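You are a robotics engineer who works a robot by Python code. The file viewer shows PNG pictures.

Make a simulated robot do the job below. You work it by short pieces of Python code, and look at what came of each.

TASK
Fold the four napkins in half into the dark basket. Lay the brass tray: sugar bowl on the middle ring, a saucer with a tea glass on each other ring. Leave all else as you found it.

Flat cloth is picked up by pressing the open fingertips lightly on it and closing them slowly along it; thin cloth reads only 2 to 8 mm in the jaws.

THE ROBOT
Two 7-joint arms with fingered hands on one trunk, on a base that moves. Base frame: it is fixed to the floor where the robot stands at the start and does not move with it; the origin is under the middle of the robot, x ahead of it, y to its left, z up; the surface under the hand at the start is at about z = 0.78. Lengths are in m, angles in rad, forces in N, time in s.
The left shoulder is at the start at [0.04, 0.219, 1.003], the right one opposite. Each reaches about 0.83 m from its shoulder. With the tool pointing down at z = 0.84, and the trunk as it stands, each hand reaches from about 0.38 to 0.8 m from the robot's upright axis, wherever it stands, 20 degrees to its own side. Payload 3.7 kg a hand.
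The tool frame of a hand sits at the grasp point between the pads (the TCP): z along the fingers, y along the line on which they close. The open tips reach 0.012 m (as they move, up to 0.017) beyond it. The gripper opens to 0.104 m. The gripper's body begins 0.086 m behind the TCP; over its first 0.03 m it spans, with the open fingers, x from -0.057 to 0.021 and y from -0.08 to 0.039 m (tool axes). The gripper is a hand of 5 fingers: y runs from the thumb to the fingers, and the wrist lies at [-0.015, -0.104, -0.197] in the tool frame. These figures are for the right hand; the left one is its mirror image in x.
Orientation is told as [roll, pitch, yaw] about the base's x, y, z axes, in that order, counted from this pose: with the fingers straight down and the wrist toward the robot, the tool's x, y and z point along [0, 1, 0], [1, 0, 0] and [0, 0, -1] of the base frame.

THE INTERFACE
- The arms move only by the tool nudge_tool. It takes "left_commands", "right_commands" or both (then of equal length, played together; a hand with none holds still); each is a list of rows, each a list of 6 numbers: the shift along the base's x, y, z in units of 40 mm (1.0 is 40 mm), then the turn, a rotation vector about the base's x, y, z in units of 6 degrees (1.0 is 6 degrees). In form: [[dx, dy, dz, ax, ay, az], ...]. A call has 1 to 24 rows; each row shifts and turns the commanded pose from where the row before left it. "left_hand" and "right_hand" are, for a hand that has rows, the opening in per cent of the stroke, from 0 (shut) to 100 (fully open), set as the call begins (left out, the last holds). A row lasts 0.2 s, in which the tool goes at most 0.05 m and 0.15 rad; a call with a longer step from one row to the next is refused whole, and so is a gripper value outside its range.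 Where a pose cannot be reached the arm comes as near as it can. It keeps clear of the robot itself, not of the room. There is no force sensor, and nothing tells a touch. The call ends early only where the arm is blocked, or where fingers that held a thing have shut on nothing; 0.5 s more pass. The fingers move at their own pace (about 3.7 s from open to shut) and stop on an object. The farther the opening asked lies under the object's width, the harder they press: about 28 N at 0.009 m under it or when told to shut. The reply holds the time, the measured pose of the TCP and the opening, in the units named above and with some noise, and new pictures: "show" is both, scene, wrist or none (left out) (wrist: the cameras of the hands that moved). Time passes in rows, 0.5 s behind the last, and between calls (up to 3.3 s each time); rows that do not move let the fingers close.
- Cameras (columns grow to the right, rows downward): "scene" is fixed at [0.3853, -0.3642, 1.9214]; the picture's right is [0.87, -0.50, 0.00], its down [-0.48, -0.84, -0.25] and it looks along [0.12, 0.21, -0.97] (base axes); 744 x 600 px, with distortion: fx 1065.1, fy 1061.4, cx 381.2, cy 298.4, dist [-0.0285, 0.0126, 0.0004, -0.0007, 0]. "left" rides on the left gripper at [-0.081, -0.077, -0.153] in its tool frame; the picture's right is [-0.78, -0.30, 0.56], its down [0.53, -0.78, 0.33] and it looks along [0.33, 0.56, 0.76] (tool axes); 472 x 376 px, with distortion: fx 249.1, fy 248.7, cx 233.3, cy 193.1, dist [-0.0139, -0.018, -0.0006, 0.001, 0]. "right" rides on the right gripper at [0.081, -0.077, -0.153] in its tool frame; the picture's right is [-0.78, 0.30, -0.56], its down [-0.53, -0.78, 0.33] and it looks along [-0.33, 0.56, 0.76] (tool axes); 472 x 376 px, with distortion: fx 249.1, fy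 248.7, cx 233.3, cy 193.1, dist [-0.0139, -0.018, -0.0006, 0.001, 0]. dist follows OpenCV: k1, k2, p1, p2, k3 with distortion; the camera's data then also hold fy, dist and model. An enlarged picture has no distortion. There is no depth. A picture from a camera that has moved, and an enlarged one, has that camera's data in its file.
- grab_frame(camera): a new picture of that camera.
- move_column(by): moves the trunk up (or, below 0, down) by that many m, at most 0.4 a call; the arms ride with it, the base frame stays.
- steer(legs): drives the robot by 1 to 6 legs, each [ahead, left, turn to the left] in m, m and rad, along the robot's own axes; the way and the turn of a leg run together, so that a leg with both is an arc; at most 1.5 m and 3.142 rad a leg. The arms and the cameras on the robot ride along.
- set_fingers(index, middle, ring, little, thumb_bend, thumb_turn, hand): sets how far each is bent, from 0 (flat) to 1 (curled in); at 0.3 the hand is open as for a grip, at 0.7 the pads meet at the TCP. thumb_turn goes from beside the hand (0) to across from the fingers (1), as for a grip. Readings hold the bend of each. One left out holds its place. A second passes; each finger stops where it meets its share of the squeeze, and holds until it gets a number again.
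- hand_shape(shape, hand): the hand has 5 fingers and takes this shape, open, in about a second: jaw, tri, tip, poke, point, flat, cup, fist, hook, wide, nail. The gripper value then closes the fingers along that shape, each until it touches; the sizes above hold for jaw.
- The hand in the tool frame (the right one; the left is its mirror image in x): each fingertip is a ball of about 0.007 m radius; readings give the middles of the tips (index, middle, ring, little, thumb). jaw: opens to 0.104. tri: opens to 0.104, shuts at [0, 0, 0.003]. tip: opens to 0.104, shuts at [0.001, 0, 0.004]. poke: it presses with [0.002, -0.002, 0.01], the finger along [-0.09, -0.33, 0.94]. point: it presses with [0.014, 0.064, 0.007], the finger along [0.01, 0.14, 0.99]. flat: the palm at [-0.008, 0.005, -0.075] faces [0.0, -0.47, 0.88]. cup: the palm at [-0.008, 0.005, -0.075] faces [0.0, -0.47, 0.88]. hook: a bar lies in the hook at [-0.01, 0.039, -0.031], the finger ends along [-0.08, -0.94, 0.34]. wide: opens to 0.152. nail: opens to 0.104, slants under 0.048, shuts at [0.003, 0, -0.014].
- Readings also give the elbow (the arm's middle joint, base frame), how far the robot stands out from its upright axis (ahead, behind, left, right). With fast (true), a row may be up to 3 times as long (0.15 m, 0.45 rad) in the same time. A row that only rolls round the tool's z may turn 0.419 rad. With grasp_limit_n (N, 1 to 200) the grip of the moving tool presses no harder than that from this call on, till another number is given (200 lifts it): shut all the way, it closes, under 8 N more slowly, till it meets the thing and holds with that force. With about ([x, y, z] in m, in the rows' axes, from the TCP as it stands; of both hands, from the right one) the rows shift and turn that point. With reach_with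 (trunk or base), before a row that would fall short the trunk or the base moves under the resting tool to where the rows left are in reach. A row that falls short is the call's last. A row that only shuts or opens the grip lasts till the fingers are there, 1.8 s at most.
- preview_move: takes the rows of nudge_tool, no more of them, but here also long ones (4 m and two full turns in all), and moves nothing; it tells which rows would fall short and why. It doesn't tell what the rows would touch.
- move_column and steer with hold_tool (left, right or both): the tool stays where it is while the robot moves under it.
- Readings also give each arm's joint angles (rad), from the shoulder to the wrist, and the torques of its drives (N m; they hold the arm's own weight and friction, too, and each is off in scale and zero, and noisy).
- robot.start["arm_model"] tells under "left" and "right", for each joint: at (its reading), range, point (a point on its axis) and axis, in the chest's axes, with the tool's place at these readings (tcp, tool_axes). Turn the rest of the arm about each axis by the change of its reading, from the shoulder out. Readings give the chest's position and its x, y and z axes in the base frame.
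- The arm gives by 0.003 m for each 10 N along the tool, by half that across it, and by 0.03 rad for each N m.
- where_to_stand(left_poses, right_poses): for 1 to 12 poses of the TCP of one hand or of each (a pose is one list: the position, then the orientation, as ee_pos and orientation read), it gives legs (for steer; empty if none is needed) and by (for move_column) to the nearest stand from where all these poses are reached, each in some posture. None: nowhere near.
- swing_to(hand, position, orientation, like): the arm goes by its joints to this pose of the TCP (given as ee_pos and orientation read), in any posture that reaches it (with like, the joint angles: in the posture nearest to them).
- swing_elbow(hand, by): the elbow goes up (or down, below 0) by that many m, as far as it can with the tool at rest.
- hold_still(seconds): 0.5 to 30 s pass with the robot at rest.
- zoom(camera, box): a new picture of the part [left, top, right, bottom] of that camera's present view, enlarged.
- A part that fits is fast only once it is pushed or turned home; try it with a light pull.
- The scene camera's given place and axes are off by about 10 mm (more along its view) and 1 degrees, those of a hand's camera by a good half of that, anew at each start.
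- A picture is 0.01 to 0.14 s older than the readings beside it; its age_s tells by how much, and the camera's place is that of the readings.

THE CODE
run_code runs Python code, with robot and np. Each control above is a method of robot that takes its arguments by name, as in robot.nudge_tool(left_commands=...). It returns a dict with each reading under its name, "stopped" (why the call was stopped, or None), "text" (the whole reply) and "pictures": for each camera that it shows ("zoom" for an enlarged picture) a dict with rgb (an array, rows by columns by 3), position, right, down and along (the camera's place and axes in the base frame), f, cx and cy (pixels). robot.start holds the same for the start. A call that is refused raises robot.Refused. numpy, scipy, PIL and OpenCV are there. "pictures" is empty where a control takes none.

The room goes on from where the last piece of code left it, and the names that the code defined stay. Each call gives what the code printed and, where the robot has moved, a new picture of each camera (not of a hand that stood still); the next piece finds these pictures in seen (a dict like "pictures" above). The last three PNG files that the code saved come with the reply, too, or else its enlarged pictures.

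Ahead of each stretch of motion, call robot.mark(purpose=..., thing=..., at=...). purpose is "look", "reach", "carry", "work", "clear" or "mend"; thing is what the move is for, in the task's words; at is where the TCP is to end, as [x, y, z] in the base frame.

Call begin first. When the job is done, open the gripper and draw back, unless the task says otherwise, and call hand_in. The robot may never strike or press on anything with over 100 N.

Request:
begin()

```text
The code runs in /workdir/runs/start0.
time: 0.0
left_ee_pos: [0.5895, 0.0164, 0.934]
left_orientation: [-0.002, 0.004, 0.004]
left_opening: 0.1036
left_shape: jaw
left_bend: [0.3, 0.3, 0.3, 0.3, 0.3, 0.97]
left_fingertips: [[-0.0059, 0.0588, 0.0033], [0.0106, 0.0589, 0.004], [0.0277, 0.0594, -0.0004], [0.0427, 0.0569, -0.0187], [-0.0002, -0.0583, 0.0021]]
left_joint angles: [1.545, 0.195, -1.086, 1.368, 0.859, -1.7, 0.963]
left_joint torques: [18.24, -0.17, 4.73, 1.52, -0.52, 0.4, -0.02]
left_elbow: [0.355, 0.263, 1.004]
right_ee_pos: [0.4528, -0.3645, 0.9742]
right_orientation: [0.009, -0.003, 0.003]
right_opening: 0.1036
right_shape: jaw
right_bend: [0.3, 0.3, 0.3, 0.3, 0.3, 0.97]
right_fingertips: [[0.0053, 0.0582, 0.0029], [-0.0108, 0.0588, 0.0044], [-0.0286, 0.059, -0.0003], [-0.043, 0.0564, -0.0193], [0.0002, -0.0589, 0.002]]
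right_joint angles: [-0.105, 2.079, 0.326, 1.913, 1.798, -0.998, 0.548]
right_joint torques: [10.51, 7.62, 5.78, -3.61, -0.34, 0.67, 0.1]
right_elbow: [0.076, -0.4928, 1.1599]
trunk travel left (down, up): [-0.24, 0.231]
robot x, y, heading: [-0.0013, -0.0002, -0.0]
stands out: [0.67, 0.42, 0.34, 0.57]
chest position: [0.0014, -0.0016, 1.0025]
chest axes: [[1.0, 0.0, -0.0014], [0.0, 1.0, 0.0016], [0.0014, -0.0016, 1.0]]
at 0 s; pictures: scene, right, left
```

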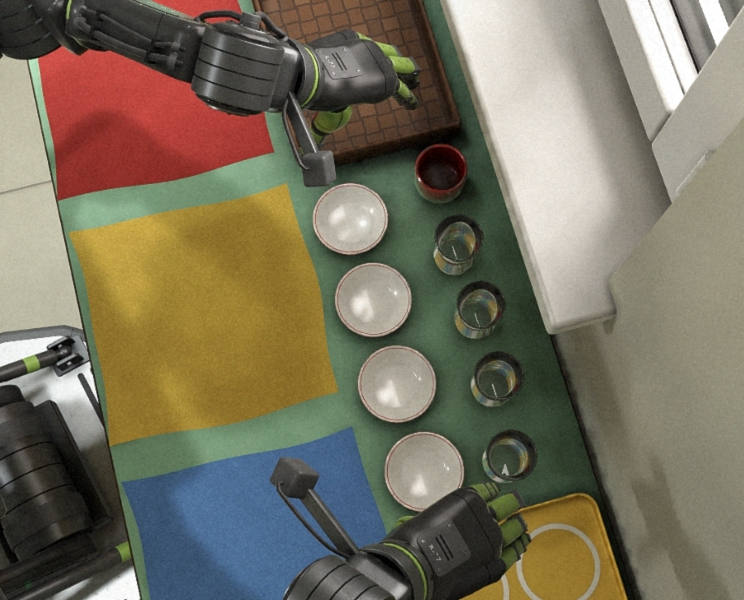

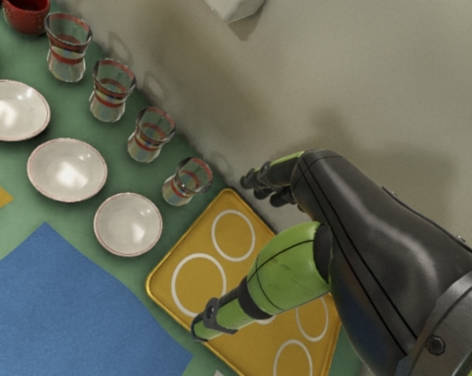

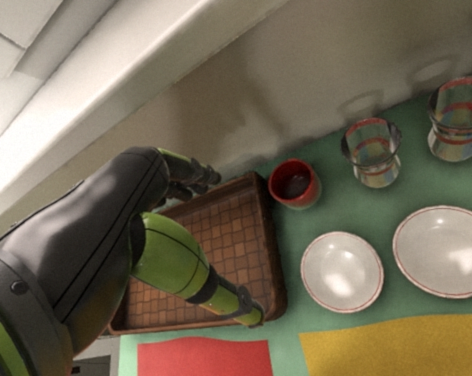

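```python
import os, json
print(robot.start.keys())
for k,v in robot.start.items():
    if k not in('pictures','text'): print(k, v)
for c,p in robot.start['pictures'].items():
    print(c,{k:(v if k!='rgb' else v.shape) for k,v in p.items()})
print(os.getcwd(), os.listdir('.'))
from PIL import Image
for c in ['scene','left','right']:
    im=Image.fromarray(robot.start['pictures'][c]['rgb']); im=im.resize((im.width*2,im.height*2),Image.LANCZOS); im.save(f'{c}_0.png')
```

```text
dict_keys(['stopped', 'text', 'time', 'left_ee_pos', 'left_orientation', 'left_opening', 'left_shape', 'left_bend', 'left_fingertips', 'left_joint angles', 'left_joint torques', 'left_elbow', 'right_ee_pos', 'right_orientation', 'right_opening', 'right_shape', 'right_bend', 'right_fingertips', 'right_joint angles', 'right_joint torques', 'right_elbow', 'trunk travel left (down, up)', 'robot x, y, heading', 'stands out', 'chest position', 'chest axes', 'pictures', 'arm_model'])
stopped None
time 0.0
left_ee_pos [0.5895, 0.0164, 0.934]
left_orientation [-0.002, 0.004, 0.004]
left_opening 0.1036
left_shape jaw
left_bend [0.3, 0.3, 0.3, 0.3, 0.3, 0.97]
left_fingertips [[-0.0059, 0.0588, 0.0033], [0.0106, 0.0589, 0.004], [0.0277, 0.0594, -0.0004], [0.0427, 0.0569, -0.0187], [-0.0002, -0.0583, 0.0021]]
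left_joint angles [1.545, 0.195, -1.086, 1.368, 0.859, -1.7, 0.963]
left_joint torques [18.24, -0.17, 4.73, 1.52, -0.52, 0.4, -0.02]
left_elbow [0.355, 0.263, 1.004]
right_ee_pos [0.4528, -0.3645, 0.9742]
right_orientation [0.009, -0.003, 0.003]
right_opening 0.1036
right_shape jaw
right_bend [0.3, 0.3, 0.3, 0.3, 0.3, 0.97]
right_fingertips [[0.0053, 0.0582, 0.0029], [-0.0108, 0.0588, 0.0044], [-0.0286, 0.059, -0.0003], [-0.043, 0.0564, -0.0193], [0.0002, -0.0589, 0.002]]
right_joint angles [-0.105, 2.079, 0.326, 1.913, 1.798, -0.998, 0.548]
right_joint torques [10.51, 7.62, 5.78, -3.61, -0.34, 0.67, 0.1]
right_elbow [0.076, -0.4928, 1.1599]
trunk travel left (down, up) [-0.24, 0.231]
robot x, y, heading [-0.0013, -0.0002, -0.0]
stands out [0.67, 0.42, 0.34, 0.57]
chest position [0.0014, -0.0016, 1.0025]
chest axes [[1.0, 0.0, -0.0014], [0.0, 1.0, 0.0016], [0.0014, -0.0016, 1.0]]
arm_model {'left': {'at': [1.54497, 0.19548, -1.08629, 1.36764, 0.85818, -1.7003, 0.9629], 'range': [[-1.15192, 2.96706], [-0.40143, 2.56563], [-2.56563, 2.56563], [0.03491, 2.51327], [-2.86234, 2.86234], [-2.00713, 2.00713], [-3.00197, 3.00197]], 'point': [[0.0386, 0.1523, 0.0004], [0.0386, 0.2208, 0.0003], [0.1319, 0.2393, -0.002], [0.3533, 0.265, 0.0018], [0.4071, 0.1964, 0.0415], [0.4823, 0.0351, 0.1308], [0.5154, 0.035, 0.0868]], 'axis': [[0.0, -1.0, 0.0016], [0.0245, 0.0016, 0.9997], [-0.9807, -0.1942, 0.0243], [0.0688, -0.4583, -0.8861], [-0.3774, 0.8103, -0.4484], [-0.6538, -0.576, -0.4906], [-0.6016, 0.0025, 0.7988]], 'slides': [False, False, False, False, False, False, False], 'tcp': [0.5867, 0.0193, -0.0664], 'tool_axes': [[-0.0033, 1.0, -0.0056], [1.0, 0.0033, -0.0003], [-0.0003, -0.0056, -1.0]]}, 'right': {'at': [-0.10507, 2.07904, 0.3269, 1.91358, 1.79769, -0.99763, 0.54838], 'range':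 [[-1.15192, 2.96706], [-0.40143, 2.56563], [-2.56563, 2.56563], [0.03491, 2.51327], [-2.86234, 2.86234], [-2.00713, 2.00713], [-3.00197, 3.00197]], 'point': [[0.0386, -0.149, 0.0009], [0.0386, -0.2175, 0.001], [0.0434, -0.3006, 0.0472], [0.074, -0.4912, 0.1586], [0.1655, -0.4653, 0.1696], [0.3443, -0.3775, 0.171], [0.3777, -0.3772, 0.1273]], 'axis': [[0.0, -1.0, 0.0016], [-0.9946, 0.0002, 0.1034], [0.0503, -0.8728, 0.4855], [-0.2338, 0.4623, 0.8554], [0.8976, 0.4408, 0.0071], [0.4168, -0.8537, 0.3123], [0.6075, 0.006, -0.7943]], 'slides': [False, False, False, False, False, False, False], 'tcp': [0.4501, -0.3612, -0.0254], 'tool_axes': [[-0.0031, 1.0, 0.0052], [1.0, 0.003, 0.0071], [0.0071, 0.0052, -1.0]]}}
scene {'position': array([ 0.3853, -0.3642,  1.9214]), 'right': array([ 0.8671, -0.4981,  0.    ]), 'down': array([-0.4827, -0.8403, -0.2469]), 'along': array([ 0.123 ,  0.2141, -0.969 ]), 'f': 1065.1, 'cx': 381.2, 'cy': 298.4, 'fy': 1061.4, 'dist': array([-0.0285,  0.0126,  0.0004, -0.0007,  0.    ]), 'model': 'radial', 'age_s': 0.107, 'rgb': (600, 744, 3)}
right {'position': array([ 0.3758, -0.2843,  1.1267]), 'right': array([ 0.2954, -0.7802,  0.5513]), 'down': array([-0.7739, -0.5338, -0.3408]), 'along': array([ 0.5601, -0.3259, -0.7616]), 'f': 249.1, 'cx': 233.3, 'cy': 193.1, 'fy': 248.7, 'dist': array([-0.0139, -0.018 , -0.0006,  0.001 ,  0.    ]), 'model': 'radial', 'age_s': 0.021, 'rgb': (376, 472, 3)}
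left {'position': array([ 0.5144, -0.0646,  1.0863]), 'right': array([-0.2954, -0.7781, -0.5544]), 'down': array([-0.7792,  0.532 , -0.3314]), 'along': array([ 0.5528,  0.3341, -0.7634]), 'f': 249.1, 'cx': 233.3, 'cy': 193.1, 'fy': 248.7, 'dist': array([-0.0139, -0.018 , -0.0006,  0.001 ,  0.    ]), 'model': 'radial', 'age_s': 0.019, 'rgb': (376, 472, 3)}
/workdir/runs/start0 ['now.json', '.link', '.new', '.mark', '.shown', 'printed.txt', 'pics']
at 0 s; pictures: scene_0.png, left_0.png, right_0.png
```

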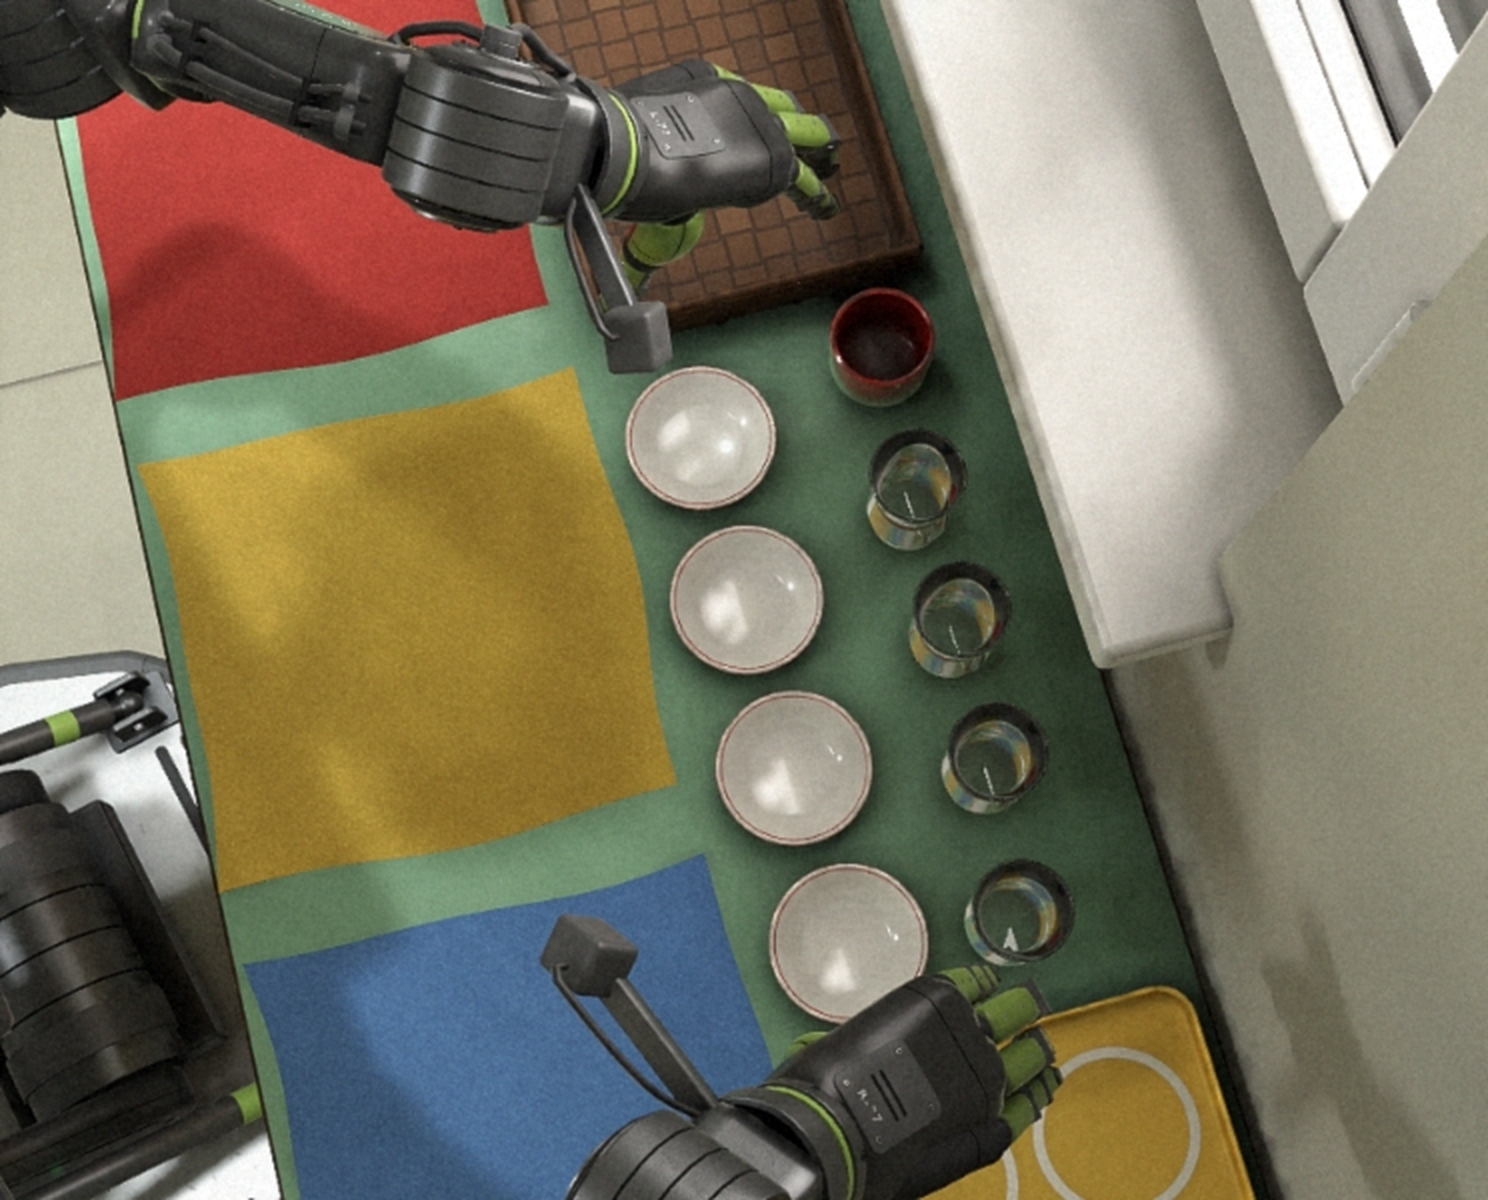

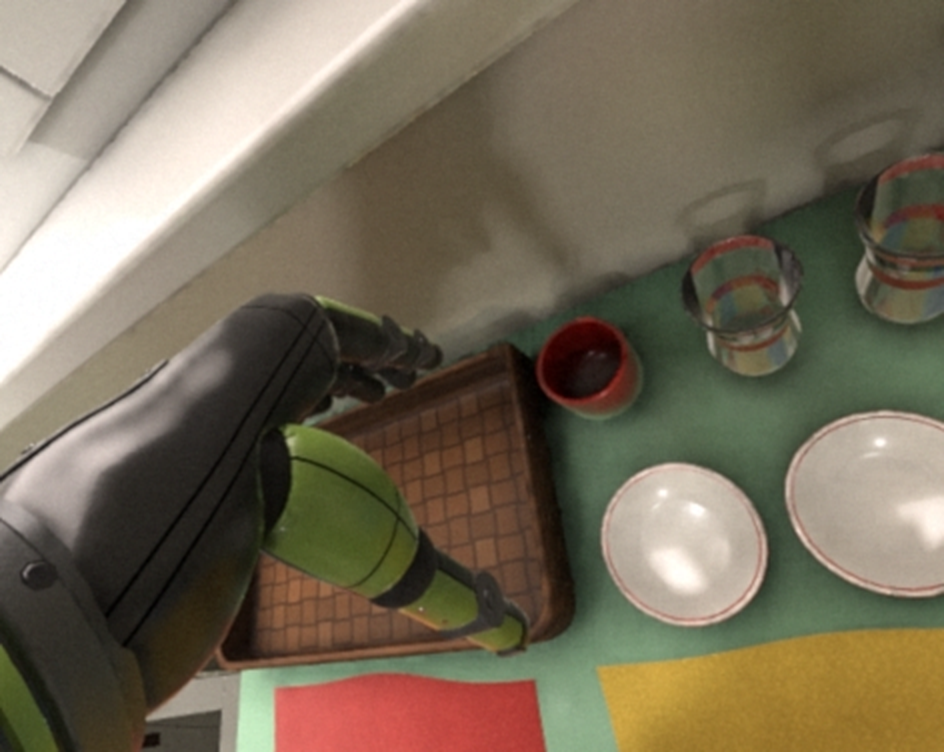

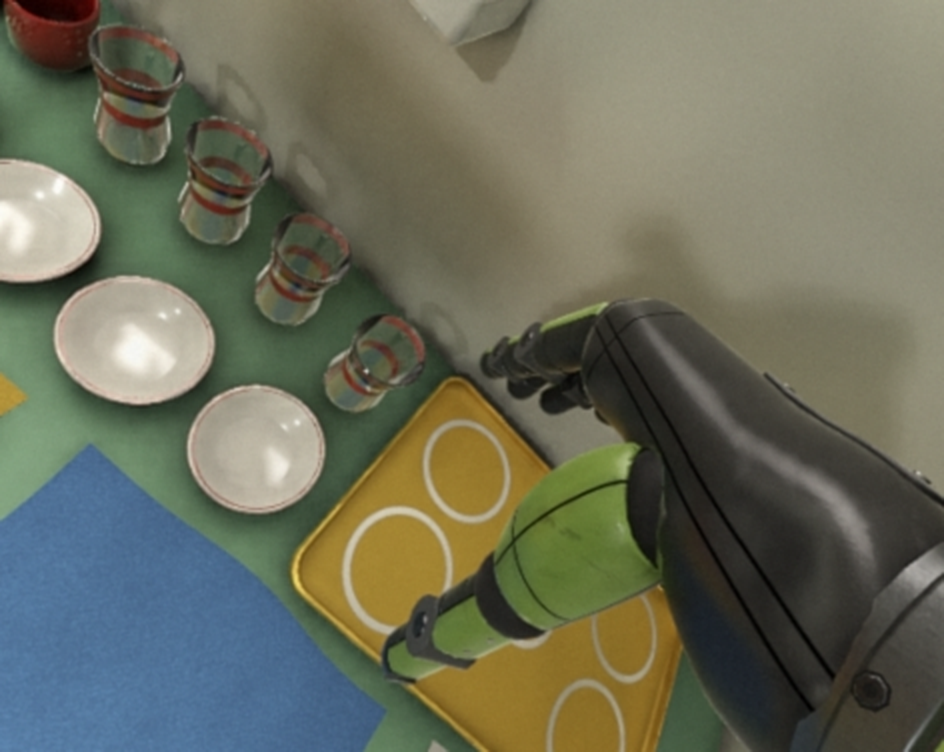

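```python
import cv2
from PIL import Image, ImageDraw
from scipy.spatial.transform import Rotation as Rot
np.set_printoptions(precision=4,suppress=True,linewidth=160)
def camR(p):
    R=np.array([p['right'],p['down'],p['along']],float)
    U,S,Vt=np.linalg.svd(R); return U@Vt
def K_of(p): return np.array([[p['f'],0,p['cx']],[0,p.get('fy',p['f']),p['cy']],[0,0,1]],float)
def dist_of(p):
    d=p.get('dist',None); return np.zeros(5) if d is None else np.array(d,float)
def proj(p,P):
    P=np.atleast_2d(np.array(P,float)); Q=(P-p['position'])@camR(p).T
    x=Q[:,0]/Q[:,2];y=Q[:,1]/Q[:,2]; k1,k2,p1,p2,k3=dist_of(p)
    r2=x*x+y*y; rad=1+k1*r2+k2*r2*r2+k3*r2**3
    xd=x*rad+2*p1*x*y+p2*(r2+2*x*x); yd=y*rad+p1*(r2+2*y*y)+2*p2*x*y
    K=K_of(p); uv=np.stack([K[0,0]*xd+K[0,2],K[1,1]*yd+K[1,2]],1)
    uv[(Q[:,2]<=0.005)|(r2>2.2)]=-1e4
    return uv
def ray(p,uv):
    uv=np.atleast_2d(np.array(uv,float))
    n=cv2.undistortPointsIter(uv.reshape(-1,1,2),K_of(p),dist_of(p),None,None,(3,50,1e-9)).reshape(-1,2)
    d=np.c_[n,np.ones(len(n))]@camR(p); return d/np.linalg.norm(d,axis=1,keepdims=True)
def back(p,uv,z):
    d=ray(p,uv); t=(z-p['position'][2])/d[:,2]; return p['position']+d*t[:,None]
def tri(views):
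    A=np.zeros((3,3));b=np.zeros(3)
    for p,uv in views:
        d=ray(p,uv)[0];M=np.eye(3)-np.outer(d,d);A+=M;b+=M@p['position']
    X=np.linalg.solve(A,b)
    res=[np.linalg.norm(np.cross(X-p['position'],ray(p,uv)[0])) for p,uv in views]
    return X,res
def ortho(p,z,xr=(0.1,0.9),yr=(-0.9,0.5),res=0.001,grid=0.05,name=None):
    # picture: up = +x, left = +y
    xs=np.arange(xr[1],xr[0],-res); ys=np.arange(yr[1],yr[0],-res)
    X,Y=np.meshgrid(xs,ys,indexing='ij'); P=np.stack([X.ravel(),Y.ravel(),np.full(X.size,z)],1)
    uv=proj(p,P).astype(np.float32)
    im=cv2.remap(p['rgb'],uv[:,0].reshape(X.shape),uv[:,1].reshape(X.shape),cv2.INTER_CUBIC)
    if grid:
        im=im.copy();ov=im.copy()
        for x in np.arange(np.ceil(xr[0]/grid)*grid,xr[1],grid):
            r=int(round((xr[1]-x)/res)); cv2.line(ov,(0,r),(im.shape[1],r),(0,255,255),1); cv2.putText(im,f'{x:.2f}',(2,r-2),0,0.4,(255,255,255),1)
        for y in np.arange(np.ceil(yr[0]/grid)*grid,yr[1],grid):
            c=int(round((yr[1]-y)/res)); cv2.line(ov,(c,0),(c,im.shape[0]),(0,255,255),1); cv2.putText(im,f'{y:.2f}',(c+2,12),0,0.4,(255,255,255),1)
        im=cv2.addWeighted(im,0.75,ov,0.25,0)
    if name: Image.fromarray(im).save(name)
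    return im
S0=robot.start['pictures']
for c in S0: ortho(S0[c],0.78,name=f'o_{c}.png')
```

```text
at 0 s; pictures: o_scene.png, o_right.png, o_left.png
```

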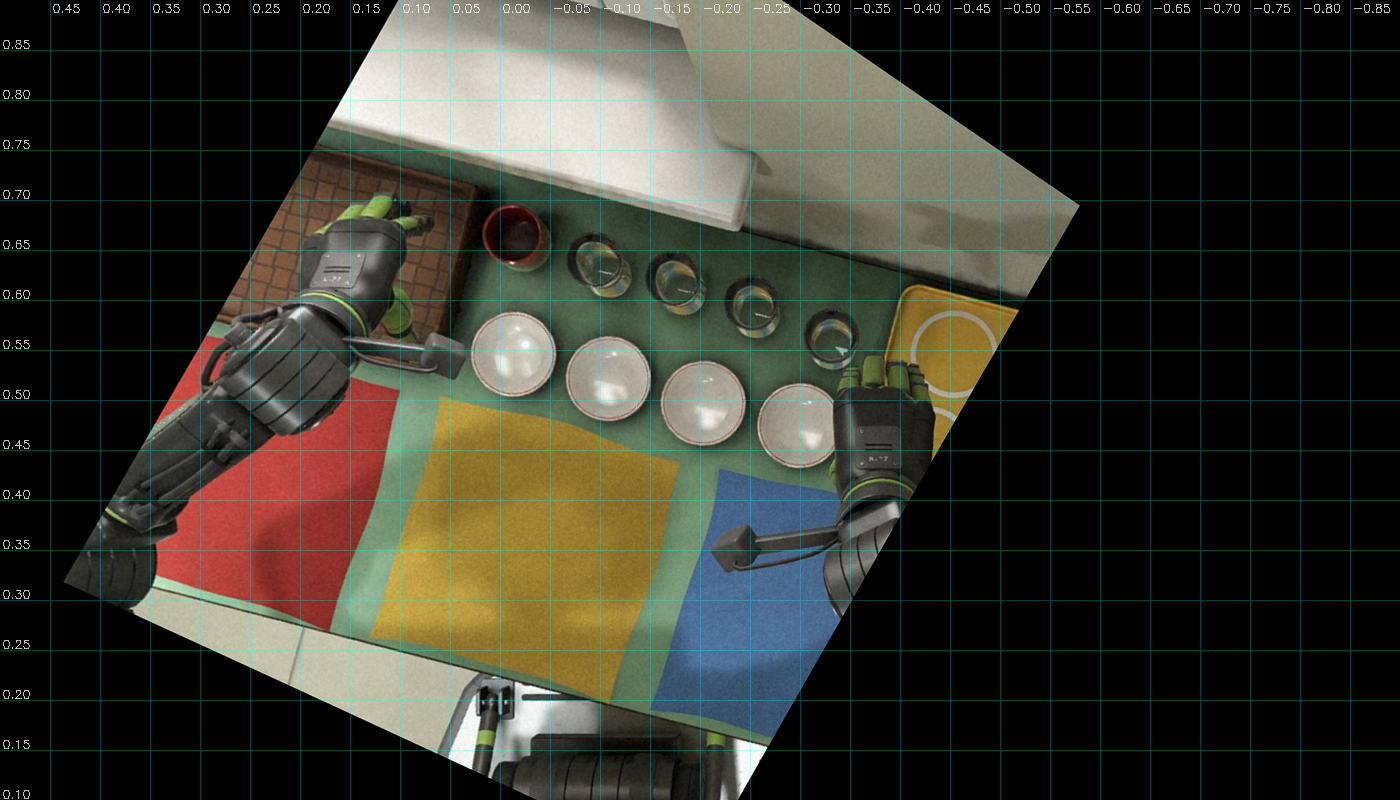

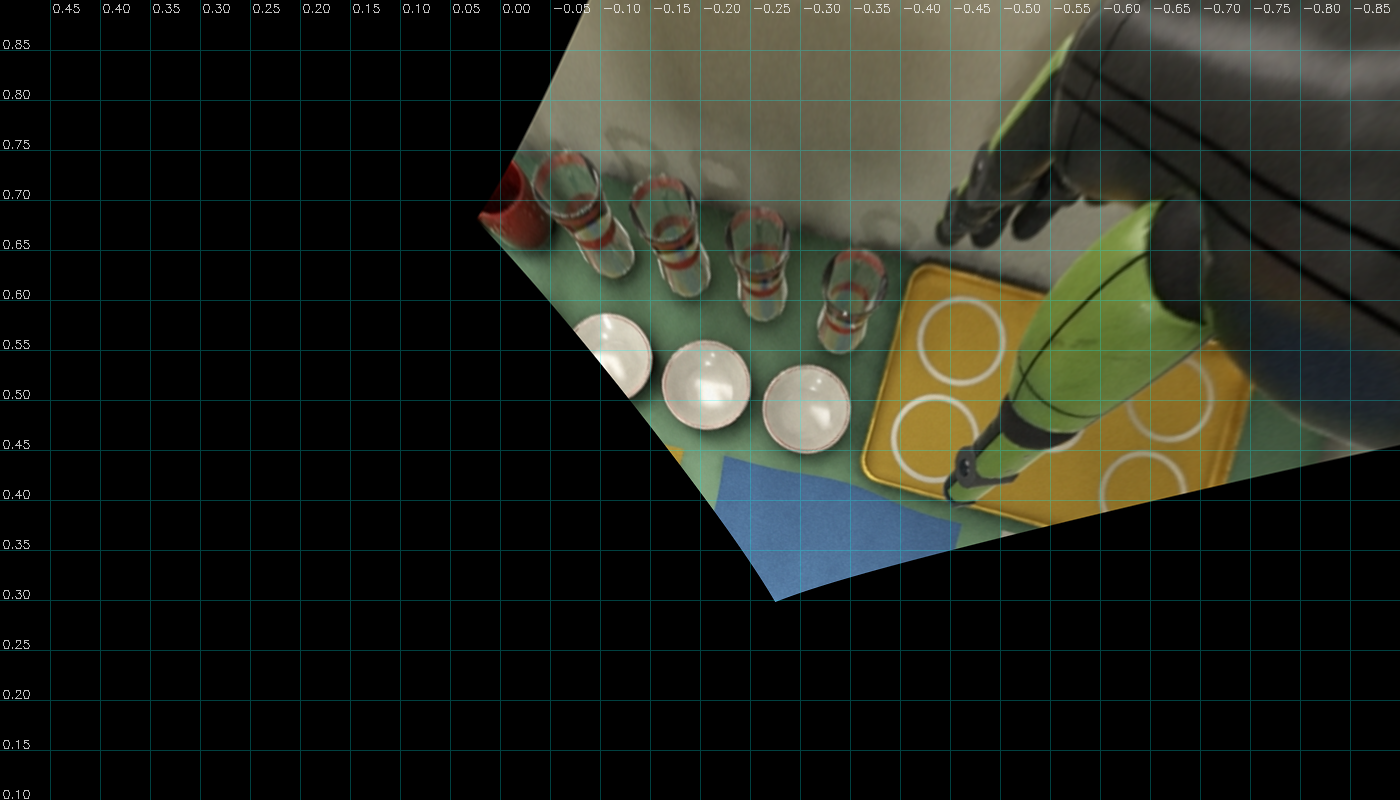

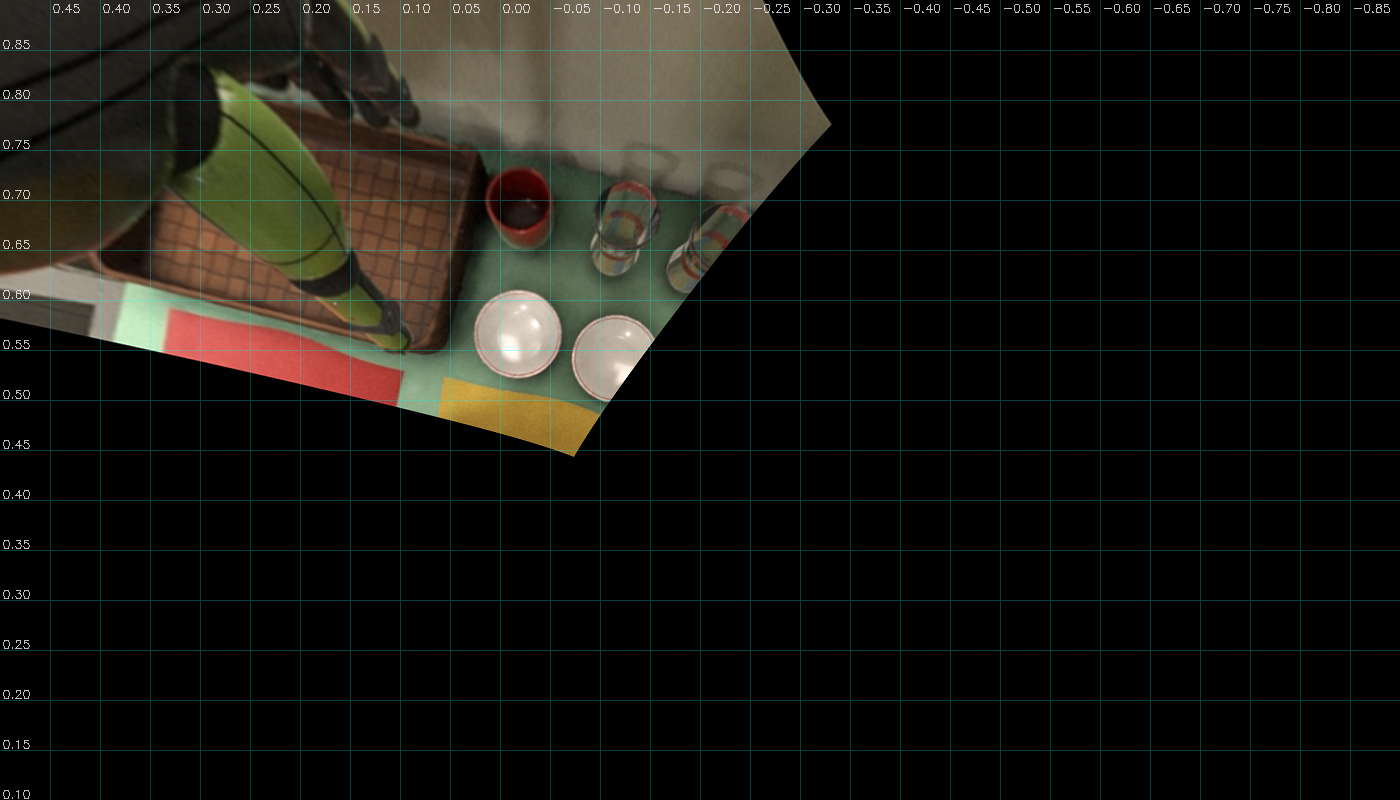

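```python
Z={}
def zoom(cam,box,name=None):
    r=robot.zoom(camera=cam,box=[int(b) for b in box]); p=r['pictures']['zoom']
    if name: Image.fromarray(p['rgb']).save(name+'.png'); Z[name]=p
    return p
p=zoom('scene',[300,130,520,310],'z1'); print({k:(v if k!='rgb' else v.shape) for k,v in p.items()})
p=zoom('right',[0,0,230,270],'z2'); print({k:(v if k!='rgb' else v.shape) for k,v in p.items()})
p=zoom('left',[240,100,472,330],'z3')
```

```text
{'position': array([ 0.3853, -0.3642,  1.9214]), 'right': array([ 0.8671, -0.4981,  0.    ]), 'down': array([-0.4827, -0.8403, -0.2469]), 'along': array([ 0.123 ,  0.2141, -0.969 ]), 'f': 3549.0, 'cx': 275.5, 'cy': 563.9, 'age_s': 0.107, 'rgb': (603, 744, 3)}
{'position': array([ 0.3758, -0.2843,  1.1267]), 'right': array([ 0.2954, -0.7802,  0.5513]), 'down': array([-0.7739, -0.5338, -0.3408]), 'along': array([ 0.5601, -0.3259, -0.7616]), 'f': 323.1, 'cx': 345.3, 'cy': 272.3, 'age_s': 0.021, 'rgb': (376, 472, 3)}
at 0 s; pictures: z1.png, z2.png, z3.png
```

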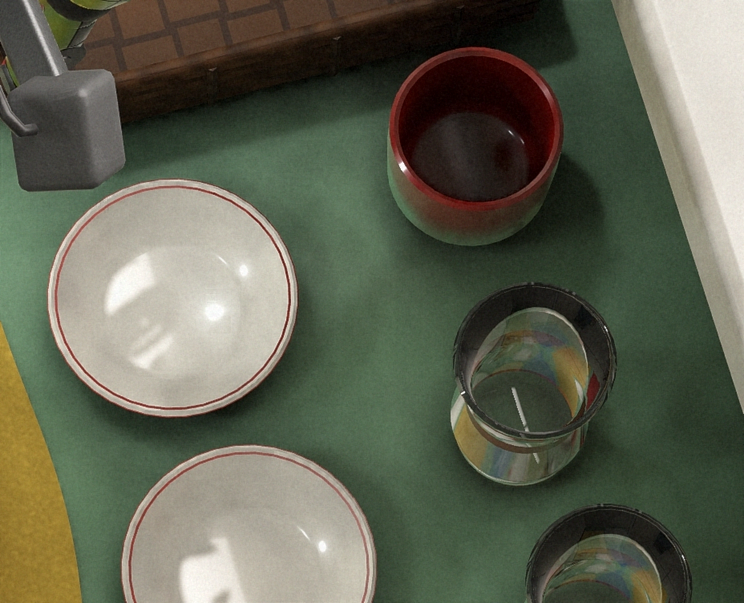

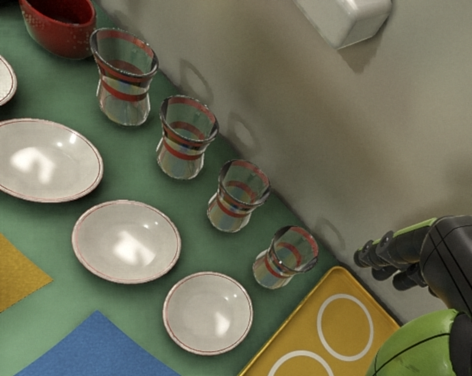

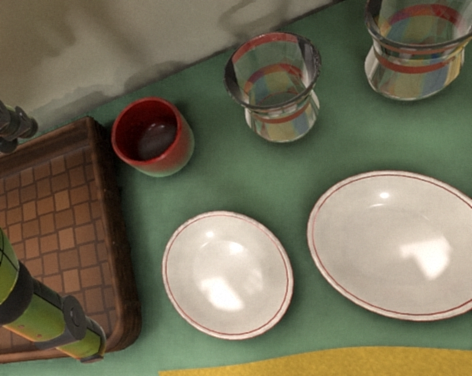

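```python
import time
def hires(cam,n=3,box=None):
    W,H=(744,600) if cam=='scene' else (472,376)
    if box is None: box=[0,0,W,H]
    x0,y0,x1,y1=box; w=W/n; h=H/n
    nx=max(1,int(np.ceil((x1-x0)/(w*0.9)-0.11))); ny=max(1,int(np.ceil((y1-y0)/(h*0.9)-0.11)))
    xs=np.linspace(x0,x1-w,nx) if nx>1 else [np.clip((x0+x1-w)/2,0,W-w)]
    ys=np.linspace(y0,y1-h,ny) if ny>1 else [np.clip((y0+y1-h)/2,0,H-h)]
    tiles=[zoom(cam,[x,y,x+w,y+h]) for y in ys for x in xs]
    f=float(np.median([t['f'] for t in tiles]))
    ext=np.array([[(0-t['cx'])/t['f'],(0-t['cy'])/t['f'],(t['rgb'].shape[1]-1-t['cx'])/t['f'],(t['rgb'].shape[0]-1-t['cy'])/t['f']] for t in tiles])
    a0,b0,a1,b1=ext[:,0].min(),ext[:,1].min(),ext[:,2].max(),ext[:,3].max()
    OW,OH=int((a1-a0)*f)+1,int((b1-b0)*f)+1; cx,cy=-a0*f,-b0*f
    acc=np.zeros((OH,OW,3),np.float32); wt=np.zeros((OH,OW),np.float32)
    for t in tiles:
        s=f/t['f']; M=np.array([[s,0,cx-s*t['cx']],[0,s,cy-s*t['cy']]])
        hh,ww=t['rgb'].shape[:2]
        m=np.minimum.outer(np.minimum(np.arange(hh),np.arange(hh)[::-1]),np.minimum(np.arange(ww),np.arange(ww)[::-1])).astype(np.float32).clip(0,20)
        im=cv2.warpAffine(t['rgb'].astype(np.float32),M,(OW,OH),flags=cv2.INTER_CUBIC,borderMode=cv2.BORDER_REPLICATE); mm=cv2.warpAffine(m,M,(OW,OH))
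        acc+=im*mm[...,None]; wt+=mm
    t=tiles[0]
    return dict(rgb=(acc/np.maximum(wt,1e-3)[...,None]).clip(0,255).astype(np.uint8),position=np.array(t['position']),right=t['right'],down=t['down'],along=t['along'],f=f,cx=cx,cy=cy,cam=cam)
def save(p,name,box=None,scale=1):
    im=Image.fromarray(p['rgb'] if isinstance(p,dict) else p)
    if box: im=im.crop(box)
    if scale!=1: im=im.resize((int(im.width*scale),int(im.height*scale)),Image.LANCZOS)
    im.save(name+'.png')
t=time.time()
H0={}
for c in ['scene','left','right']:
    H0[c]=hires(c,2 if c=='scene' else 3); save(H0[c],'h_'+c); print(c,H0[c]['rgb'].shape,H0[c]['f'],H0[c]['cx'],H0[c]['cy'],time.time()-t)
```

```text
scene (1206, 1489, 3) 2121.0 762.5595283018869 600.3756376346117 6.91054630279541
left (1161, 1459, 3) 708.55 723.1195192016934 597.5645449047474 13.113026142120361
right (1161, 1459, 3) 708.55 723.1195192016934 597.5645449047474 19.256743669509888
at 0 s; pictures: h_scene.png, h_left.png, h_right.png
```

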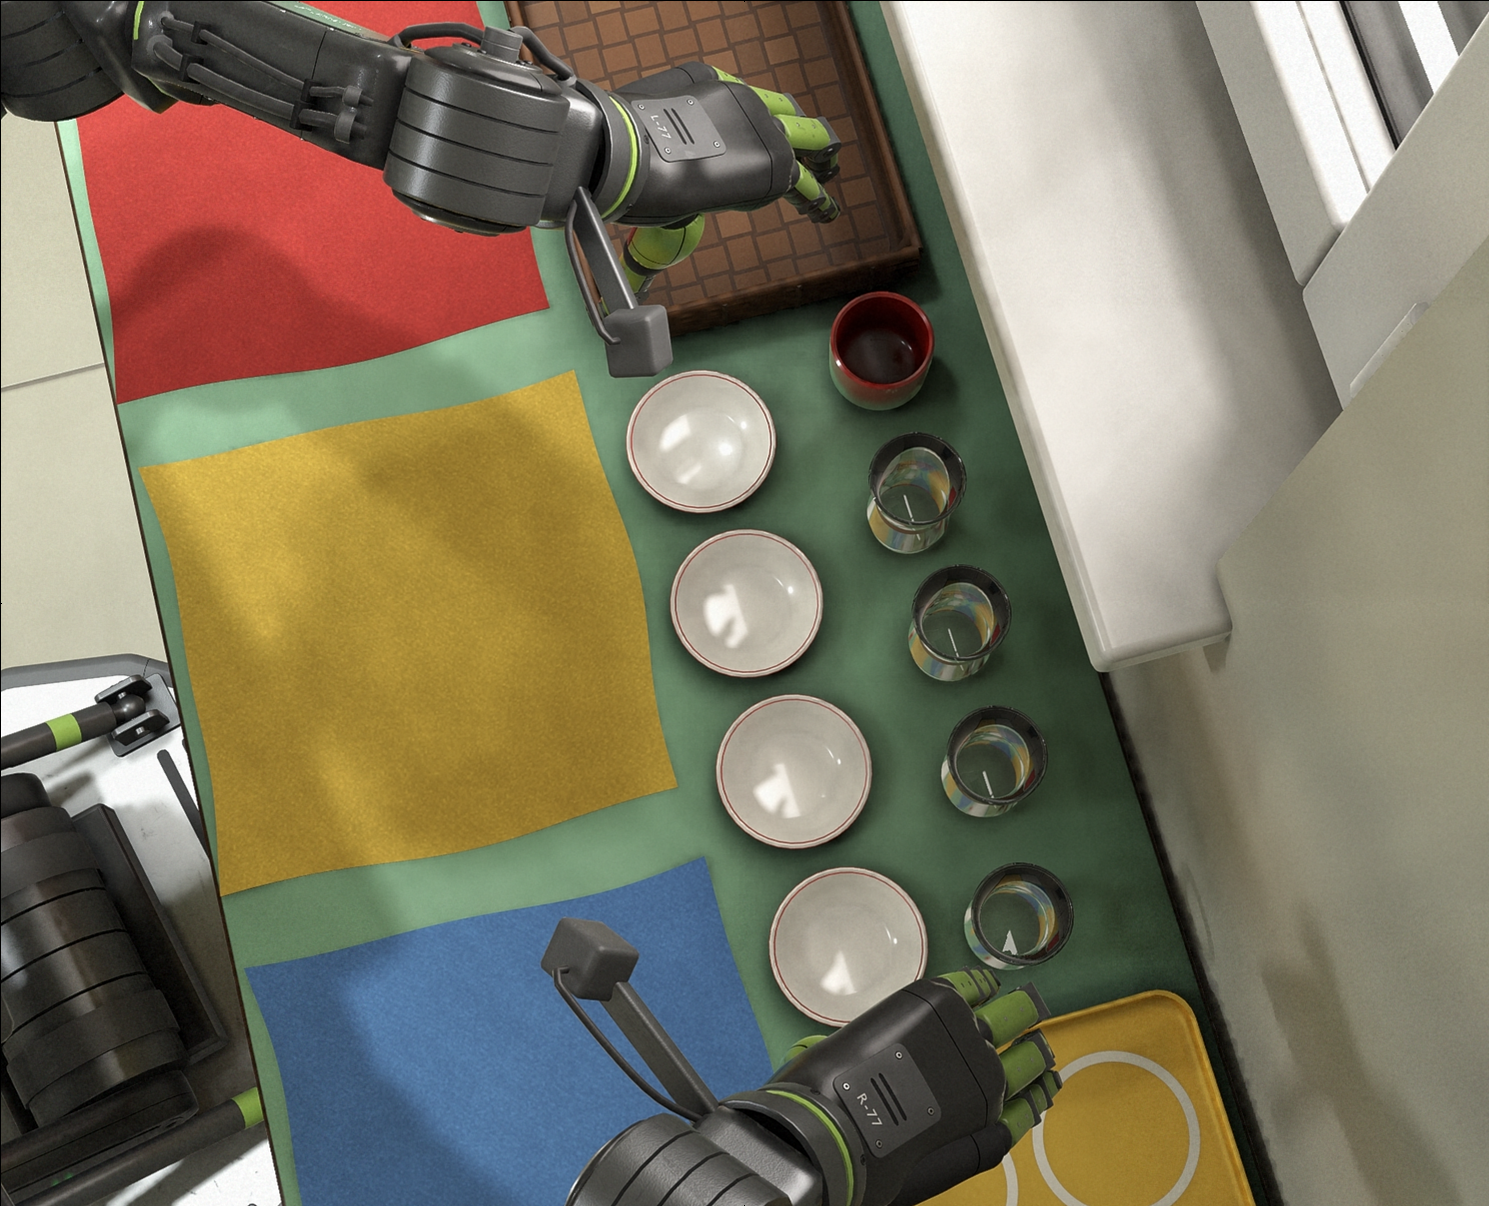

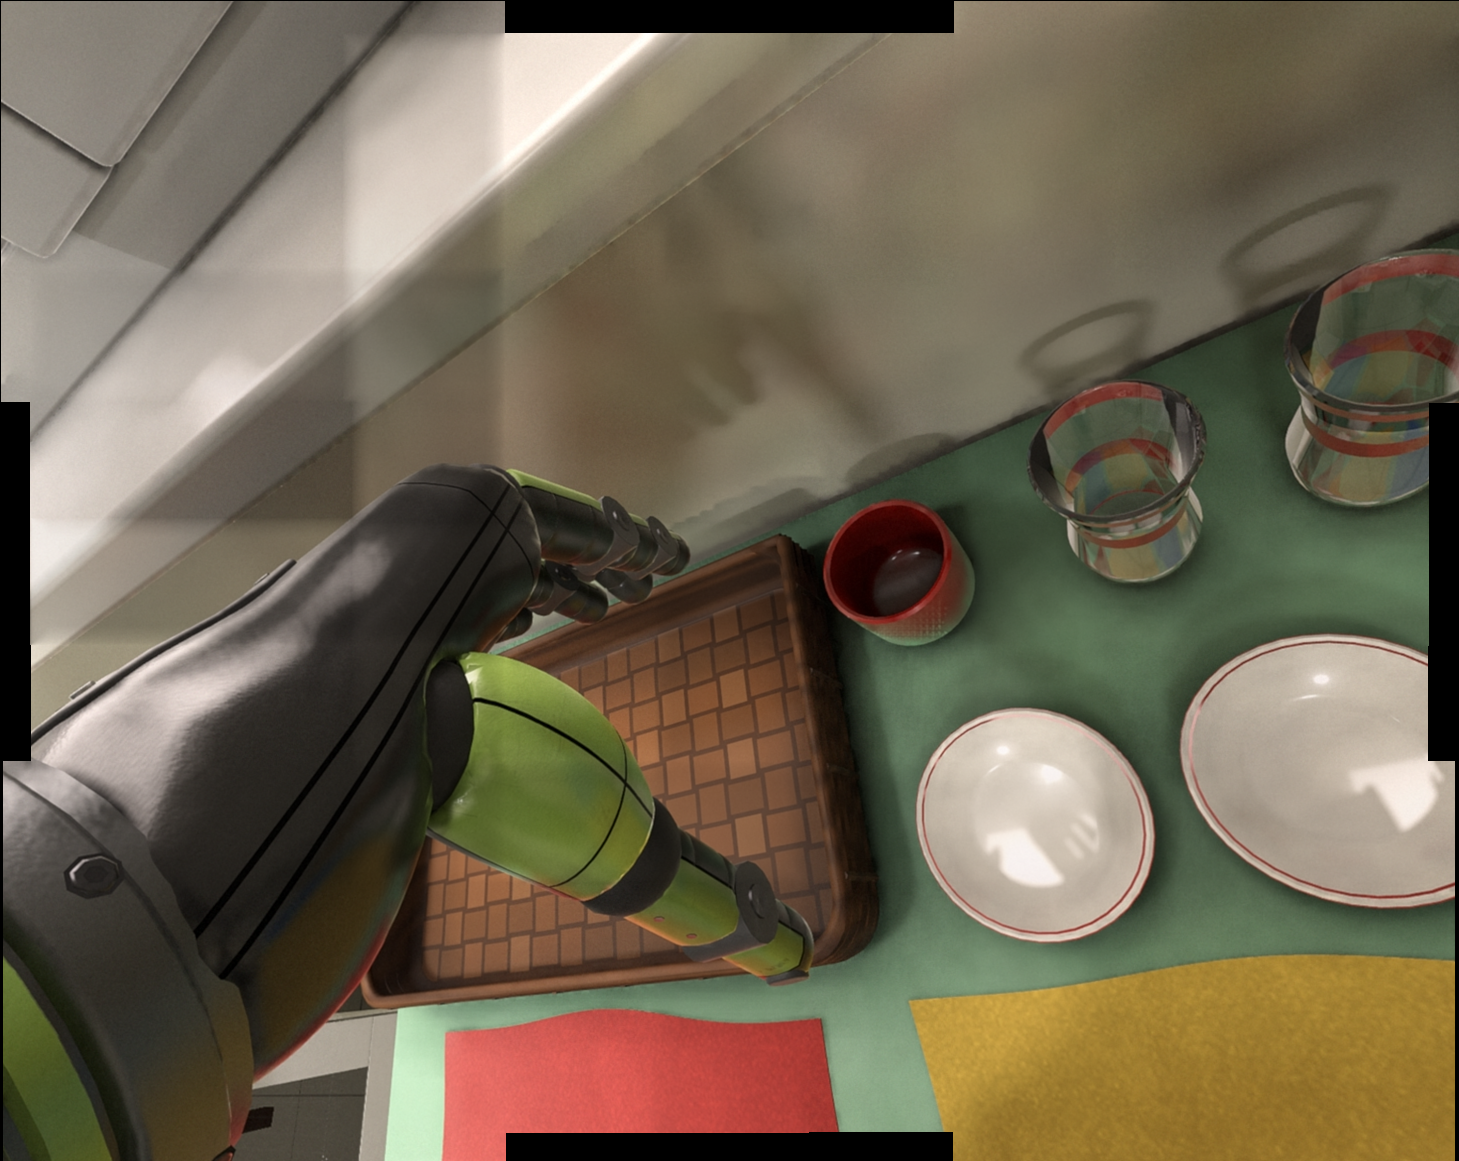

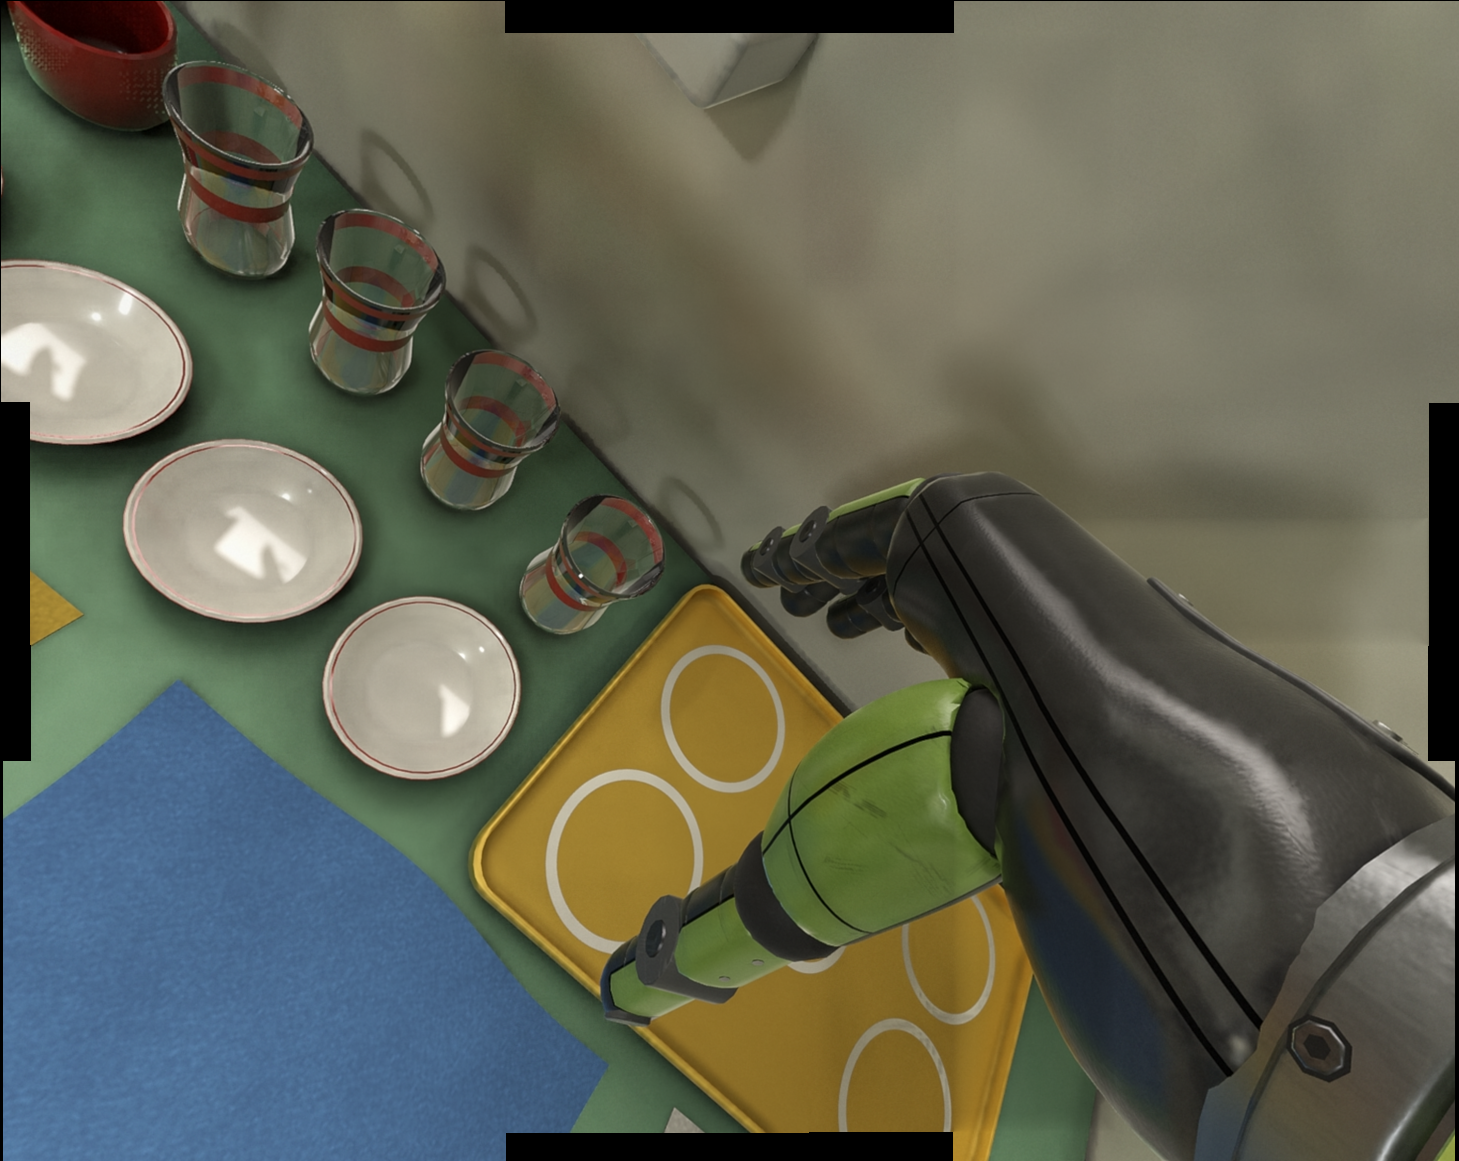

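```python
hs,hl,hr=H0['scene'],H0['left'],H0['right']
for n,v in {
 'red FR':[(hs,(549,308)),(hl,(821,1019))],
 'yel FL':[(hs,(576,370)),(hl,(909,1000))],
 'yel FR':[(hs,(677,787)),(hr,(83,614))],
 'blue FL':[(hs,(706,857)),(hr,(179,679))],
 'S1':[(hs,(701,441)),(hl,(1035,824))],
 'S3':[(hs,(794,772)),(hr,(243,530))],
 'S4':[(hs,(848,947)),(hr,(422,689))],
 'bowl':[(hs,(882,341)),(hl,(888,562))],
 'G1':[(hs,(917,477)),(hl,(1118,455))],
 'G1b':[(hr,(238,116)),(hl,(1118,455))],
 'G2':[(hs,(961,613)),(hr,(380,262))],
 'G3':[(hs,(996,756)),(hr,(502,402))],
 'G4':[(hs,(1019,914)),(hr,(612,548))],
 'ring1':[(hs,(1116,1135)),(hr,(722,718))],
 'basket FR':[(hs,(917,248)),(hl,(785,538))],
 'sill':[(hs,(1100,672)),(hr,(704,108))],
}.items(): print(n,*tri(v))
```

```text
red FR [0.5276 0.1459 0.6763] [np.float64(0.006996706186469149), np.float64(0.006996706186469044)]
yel FL [0.53   0.1455 0.5497] [np.float64(0.0012752872262691223), np.float64(0.0012752872262691611)]
yel FR [ 0.4394 -0.1906  0.819 ] [np.float64(0.005735694273426248), np.float64(0.005735694273426202)]
blue FL [ 0.4309 -0.2322  0.8458] [np.float64(0.0035295188162400154), np.float64(0.0035295188162400752)]
S1 [ 0.5468 -0.0283  0.8304] [np.float64(0.007509979596154326), np.float64(0.00750997959615433)]
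S3 [ 0.4931 -0.213   0.8271] [np.float64(0.00240095428655829), np.float64(0.00240095428655831)]
S4 [ 0.4708 -0.3026  0.8309] [np.float64(0.0003607469494976069), np.float64(0.00036074694949763563)]
bowl [ 0.6478 -0.0347  0.8598] [np.float64(0.0030814434803293654), np.float64(0.0030814434803293385)]
G1 [ 0.6255 -0.1114  0.8716] [np.float64(0.005547611855183655), np.float64(0.005547611855183641)]
G1b [ 0.6409 -0.1126  0.8539] [np.float64(0.0005167801929858106), np.float64(0.0005167801929858459)]
G2 [ 0.6032 -0.1923  0.8745] [np.float64(0.0034167034112486078), np.float64(0.003416703411248648)]
G3 [ 0.5788 -0.263   0.8769] [np.float64(0.002036507224604906), np.float64(0.002036507224604823)]
G4 [ 0.5474 -0.334   0.878 ] [np.float64(0.0005506498054469643), np.float64(0.0005506498054469839)]
ring1 [ 0.5451 -0.4509  0.7998] [np.float64(0.0016449558949040077), np.float64(0.0016449558949042029)]
basket FR [0.6926 0.002  0.8505] [np.float64(4.746211646606236e-05), np.float64(4.7462116466109205e-05)]
sill [ 0.6137 -0.2675  1.0086] [np.float64(0.0027741267450890773), np.float64(0.0027741267450891137)]
at 0 s; pictures: none, as the robot has not moved
```

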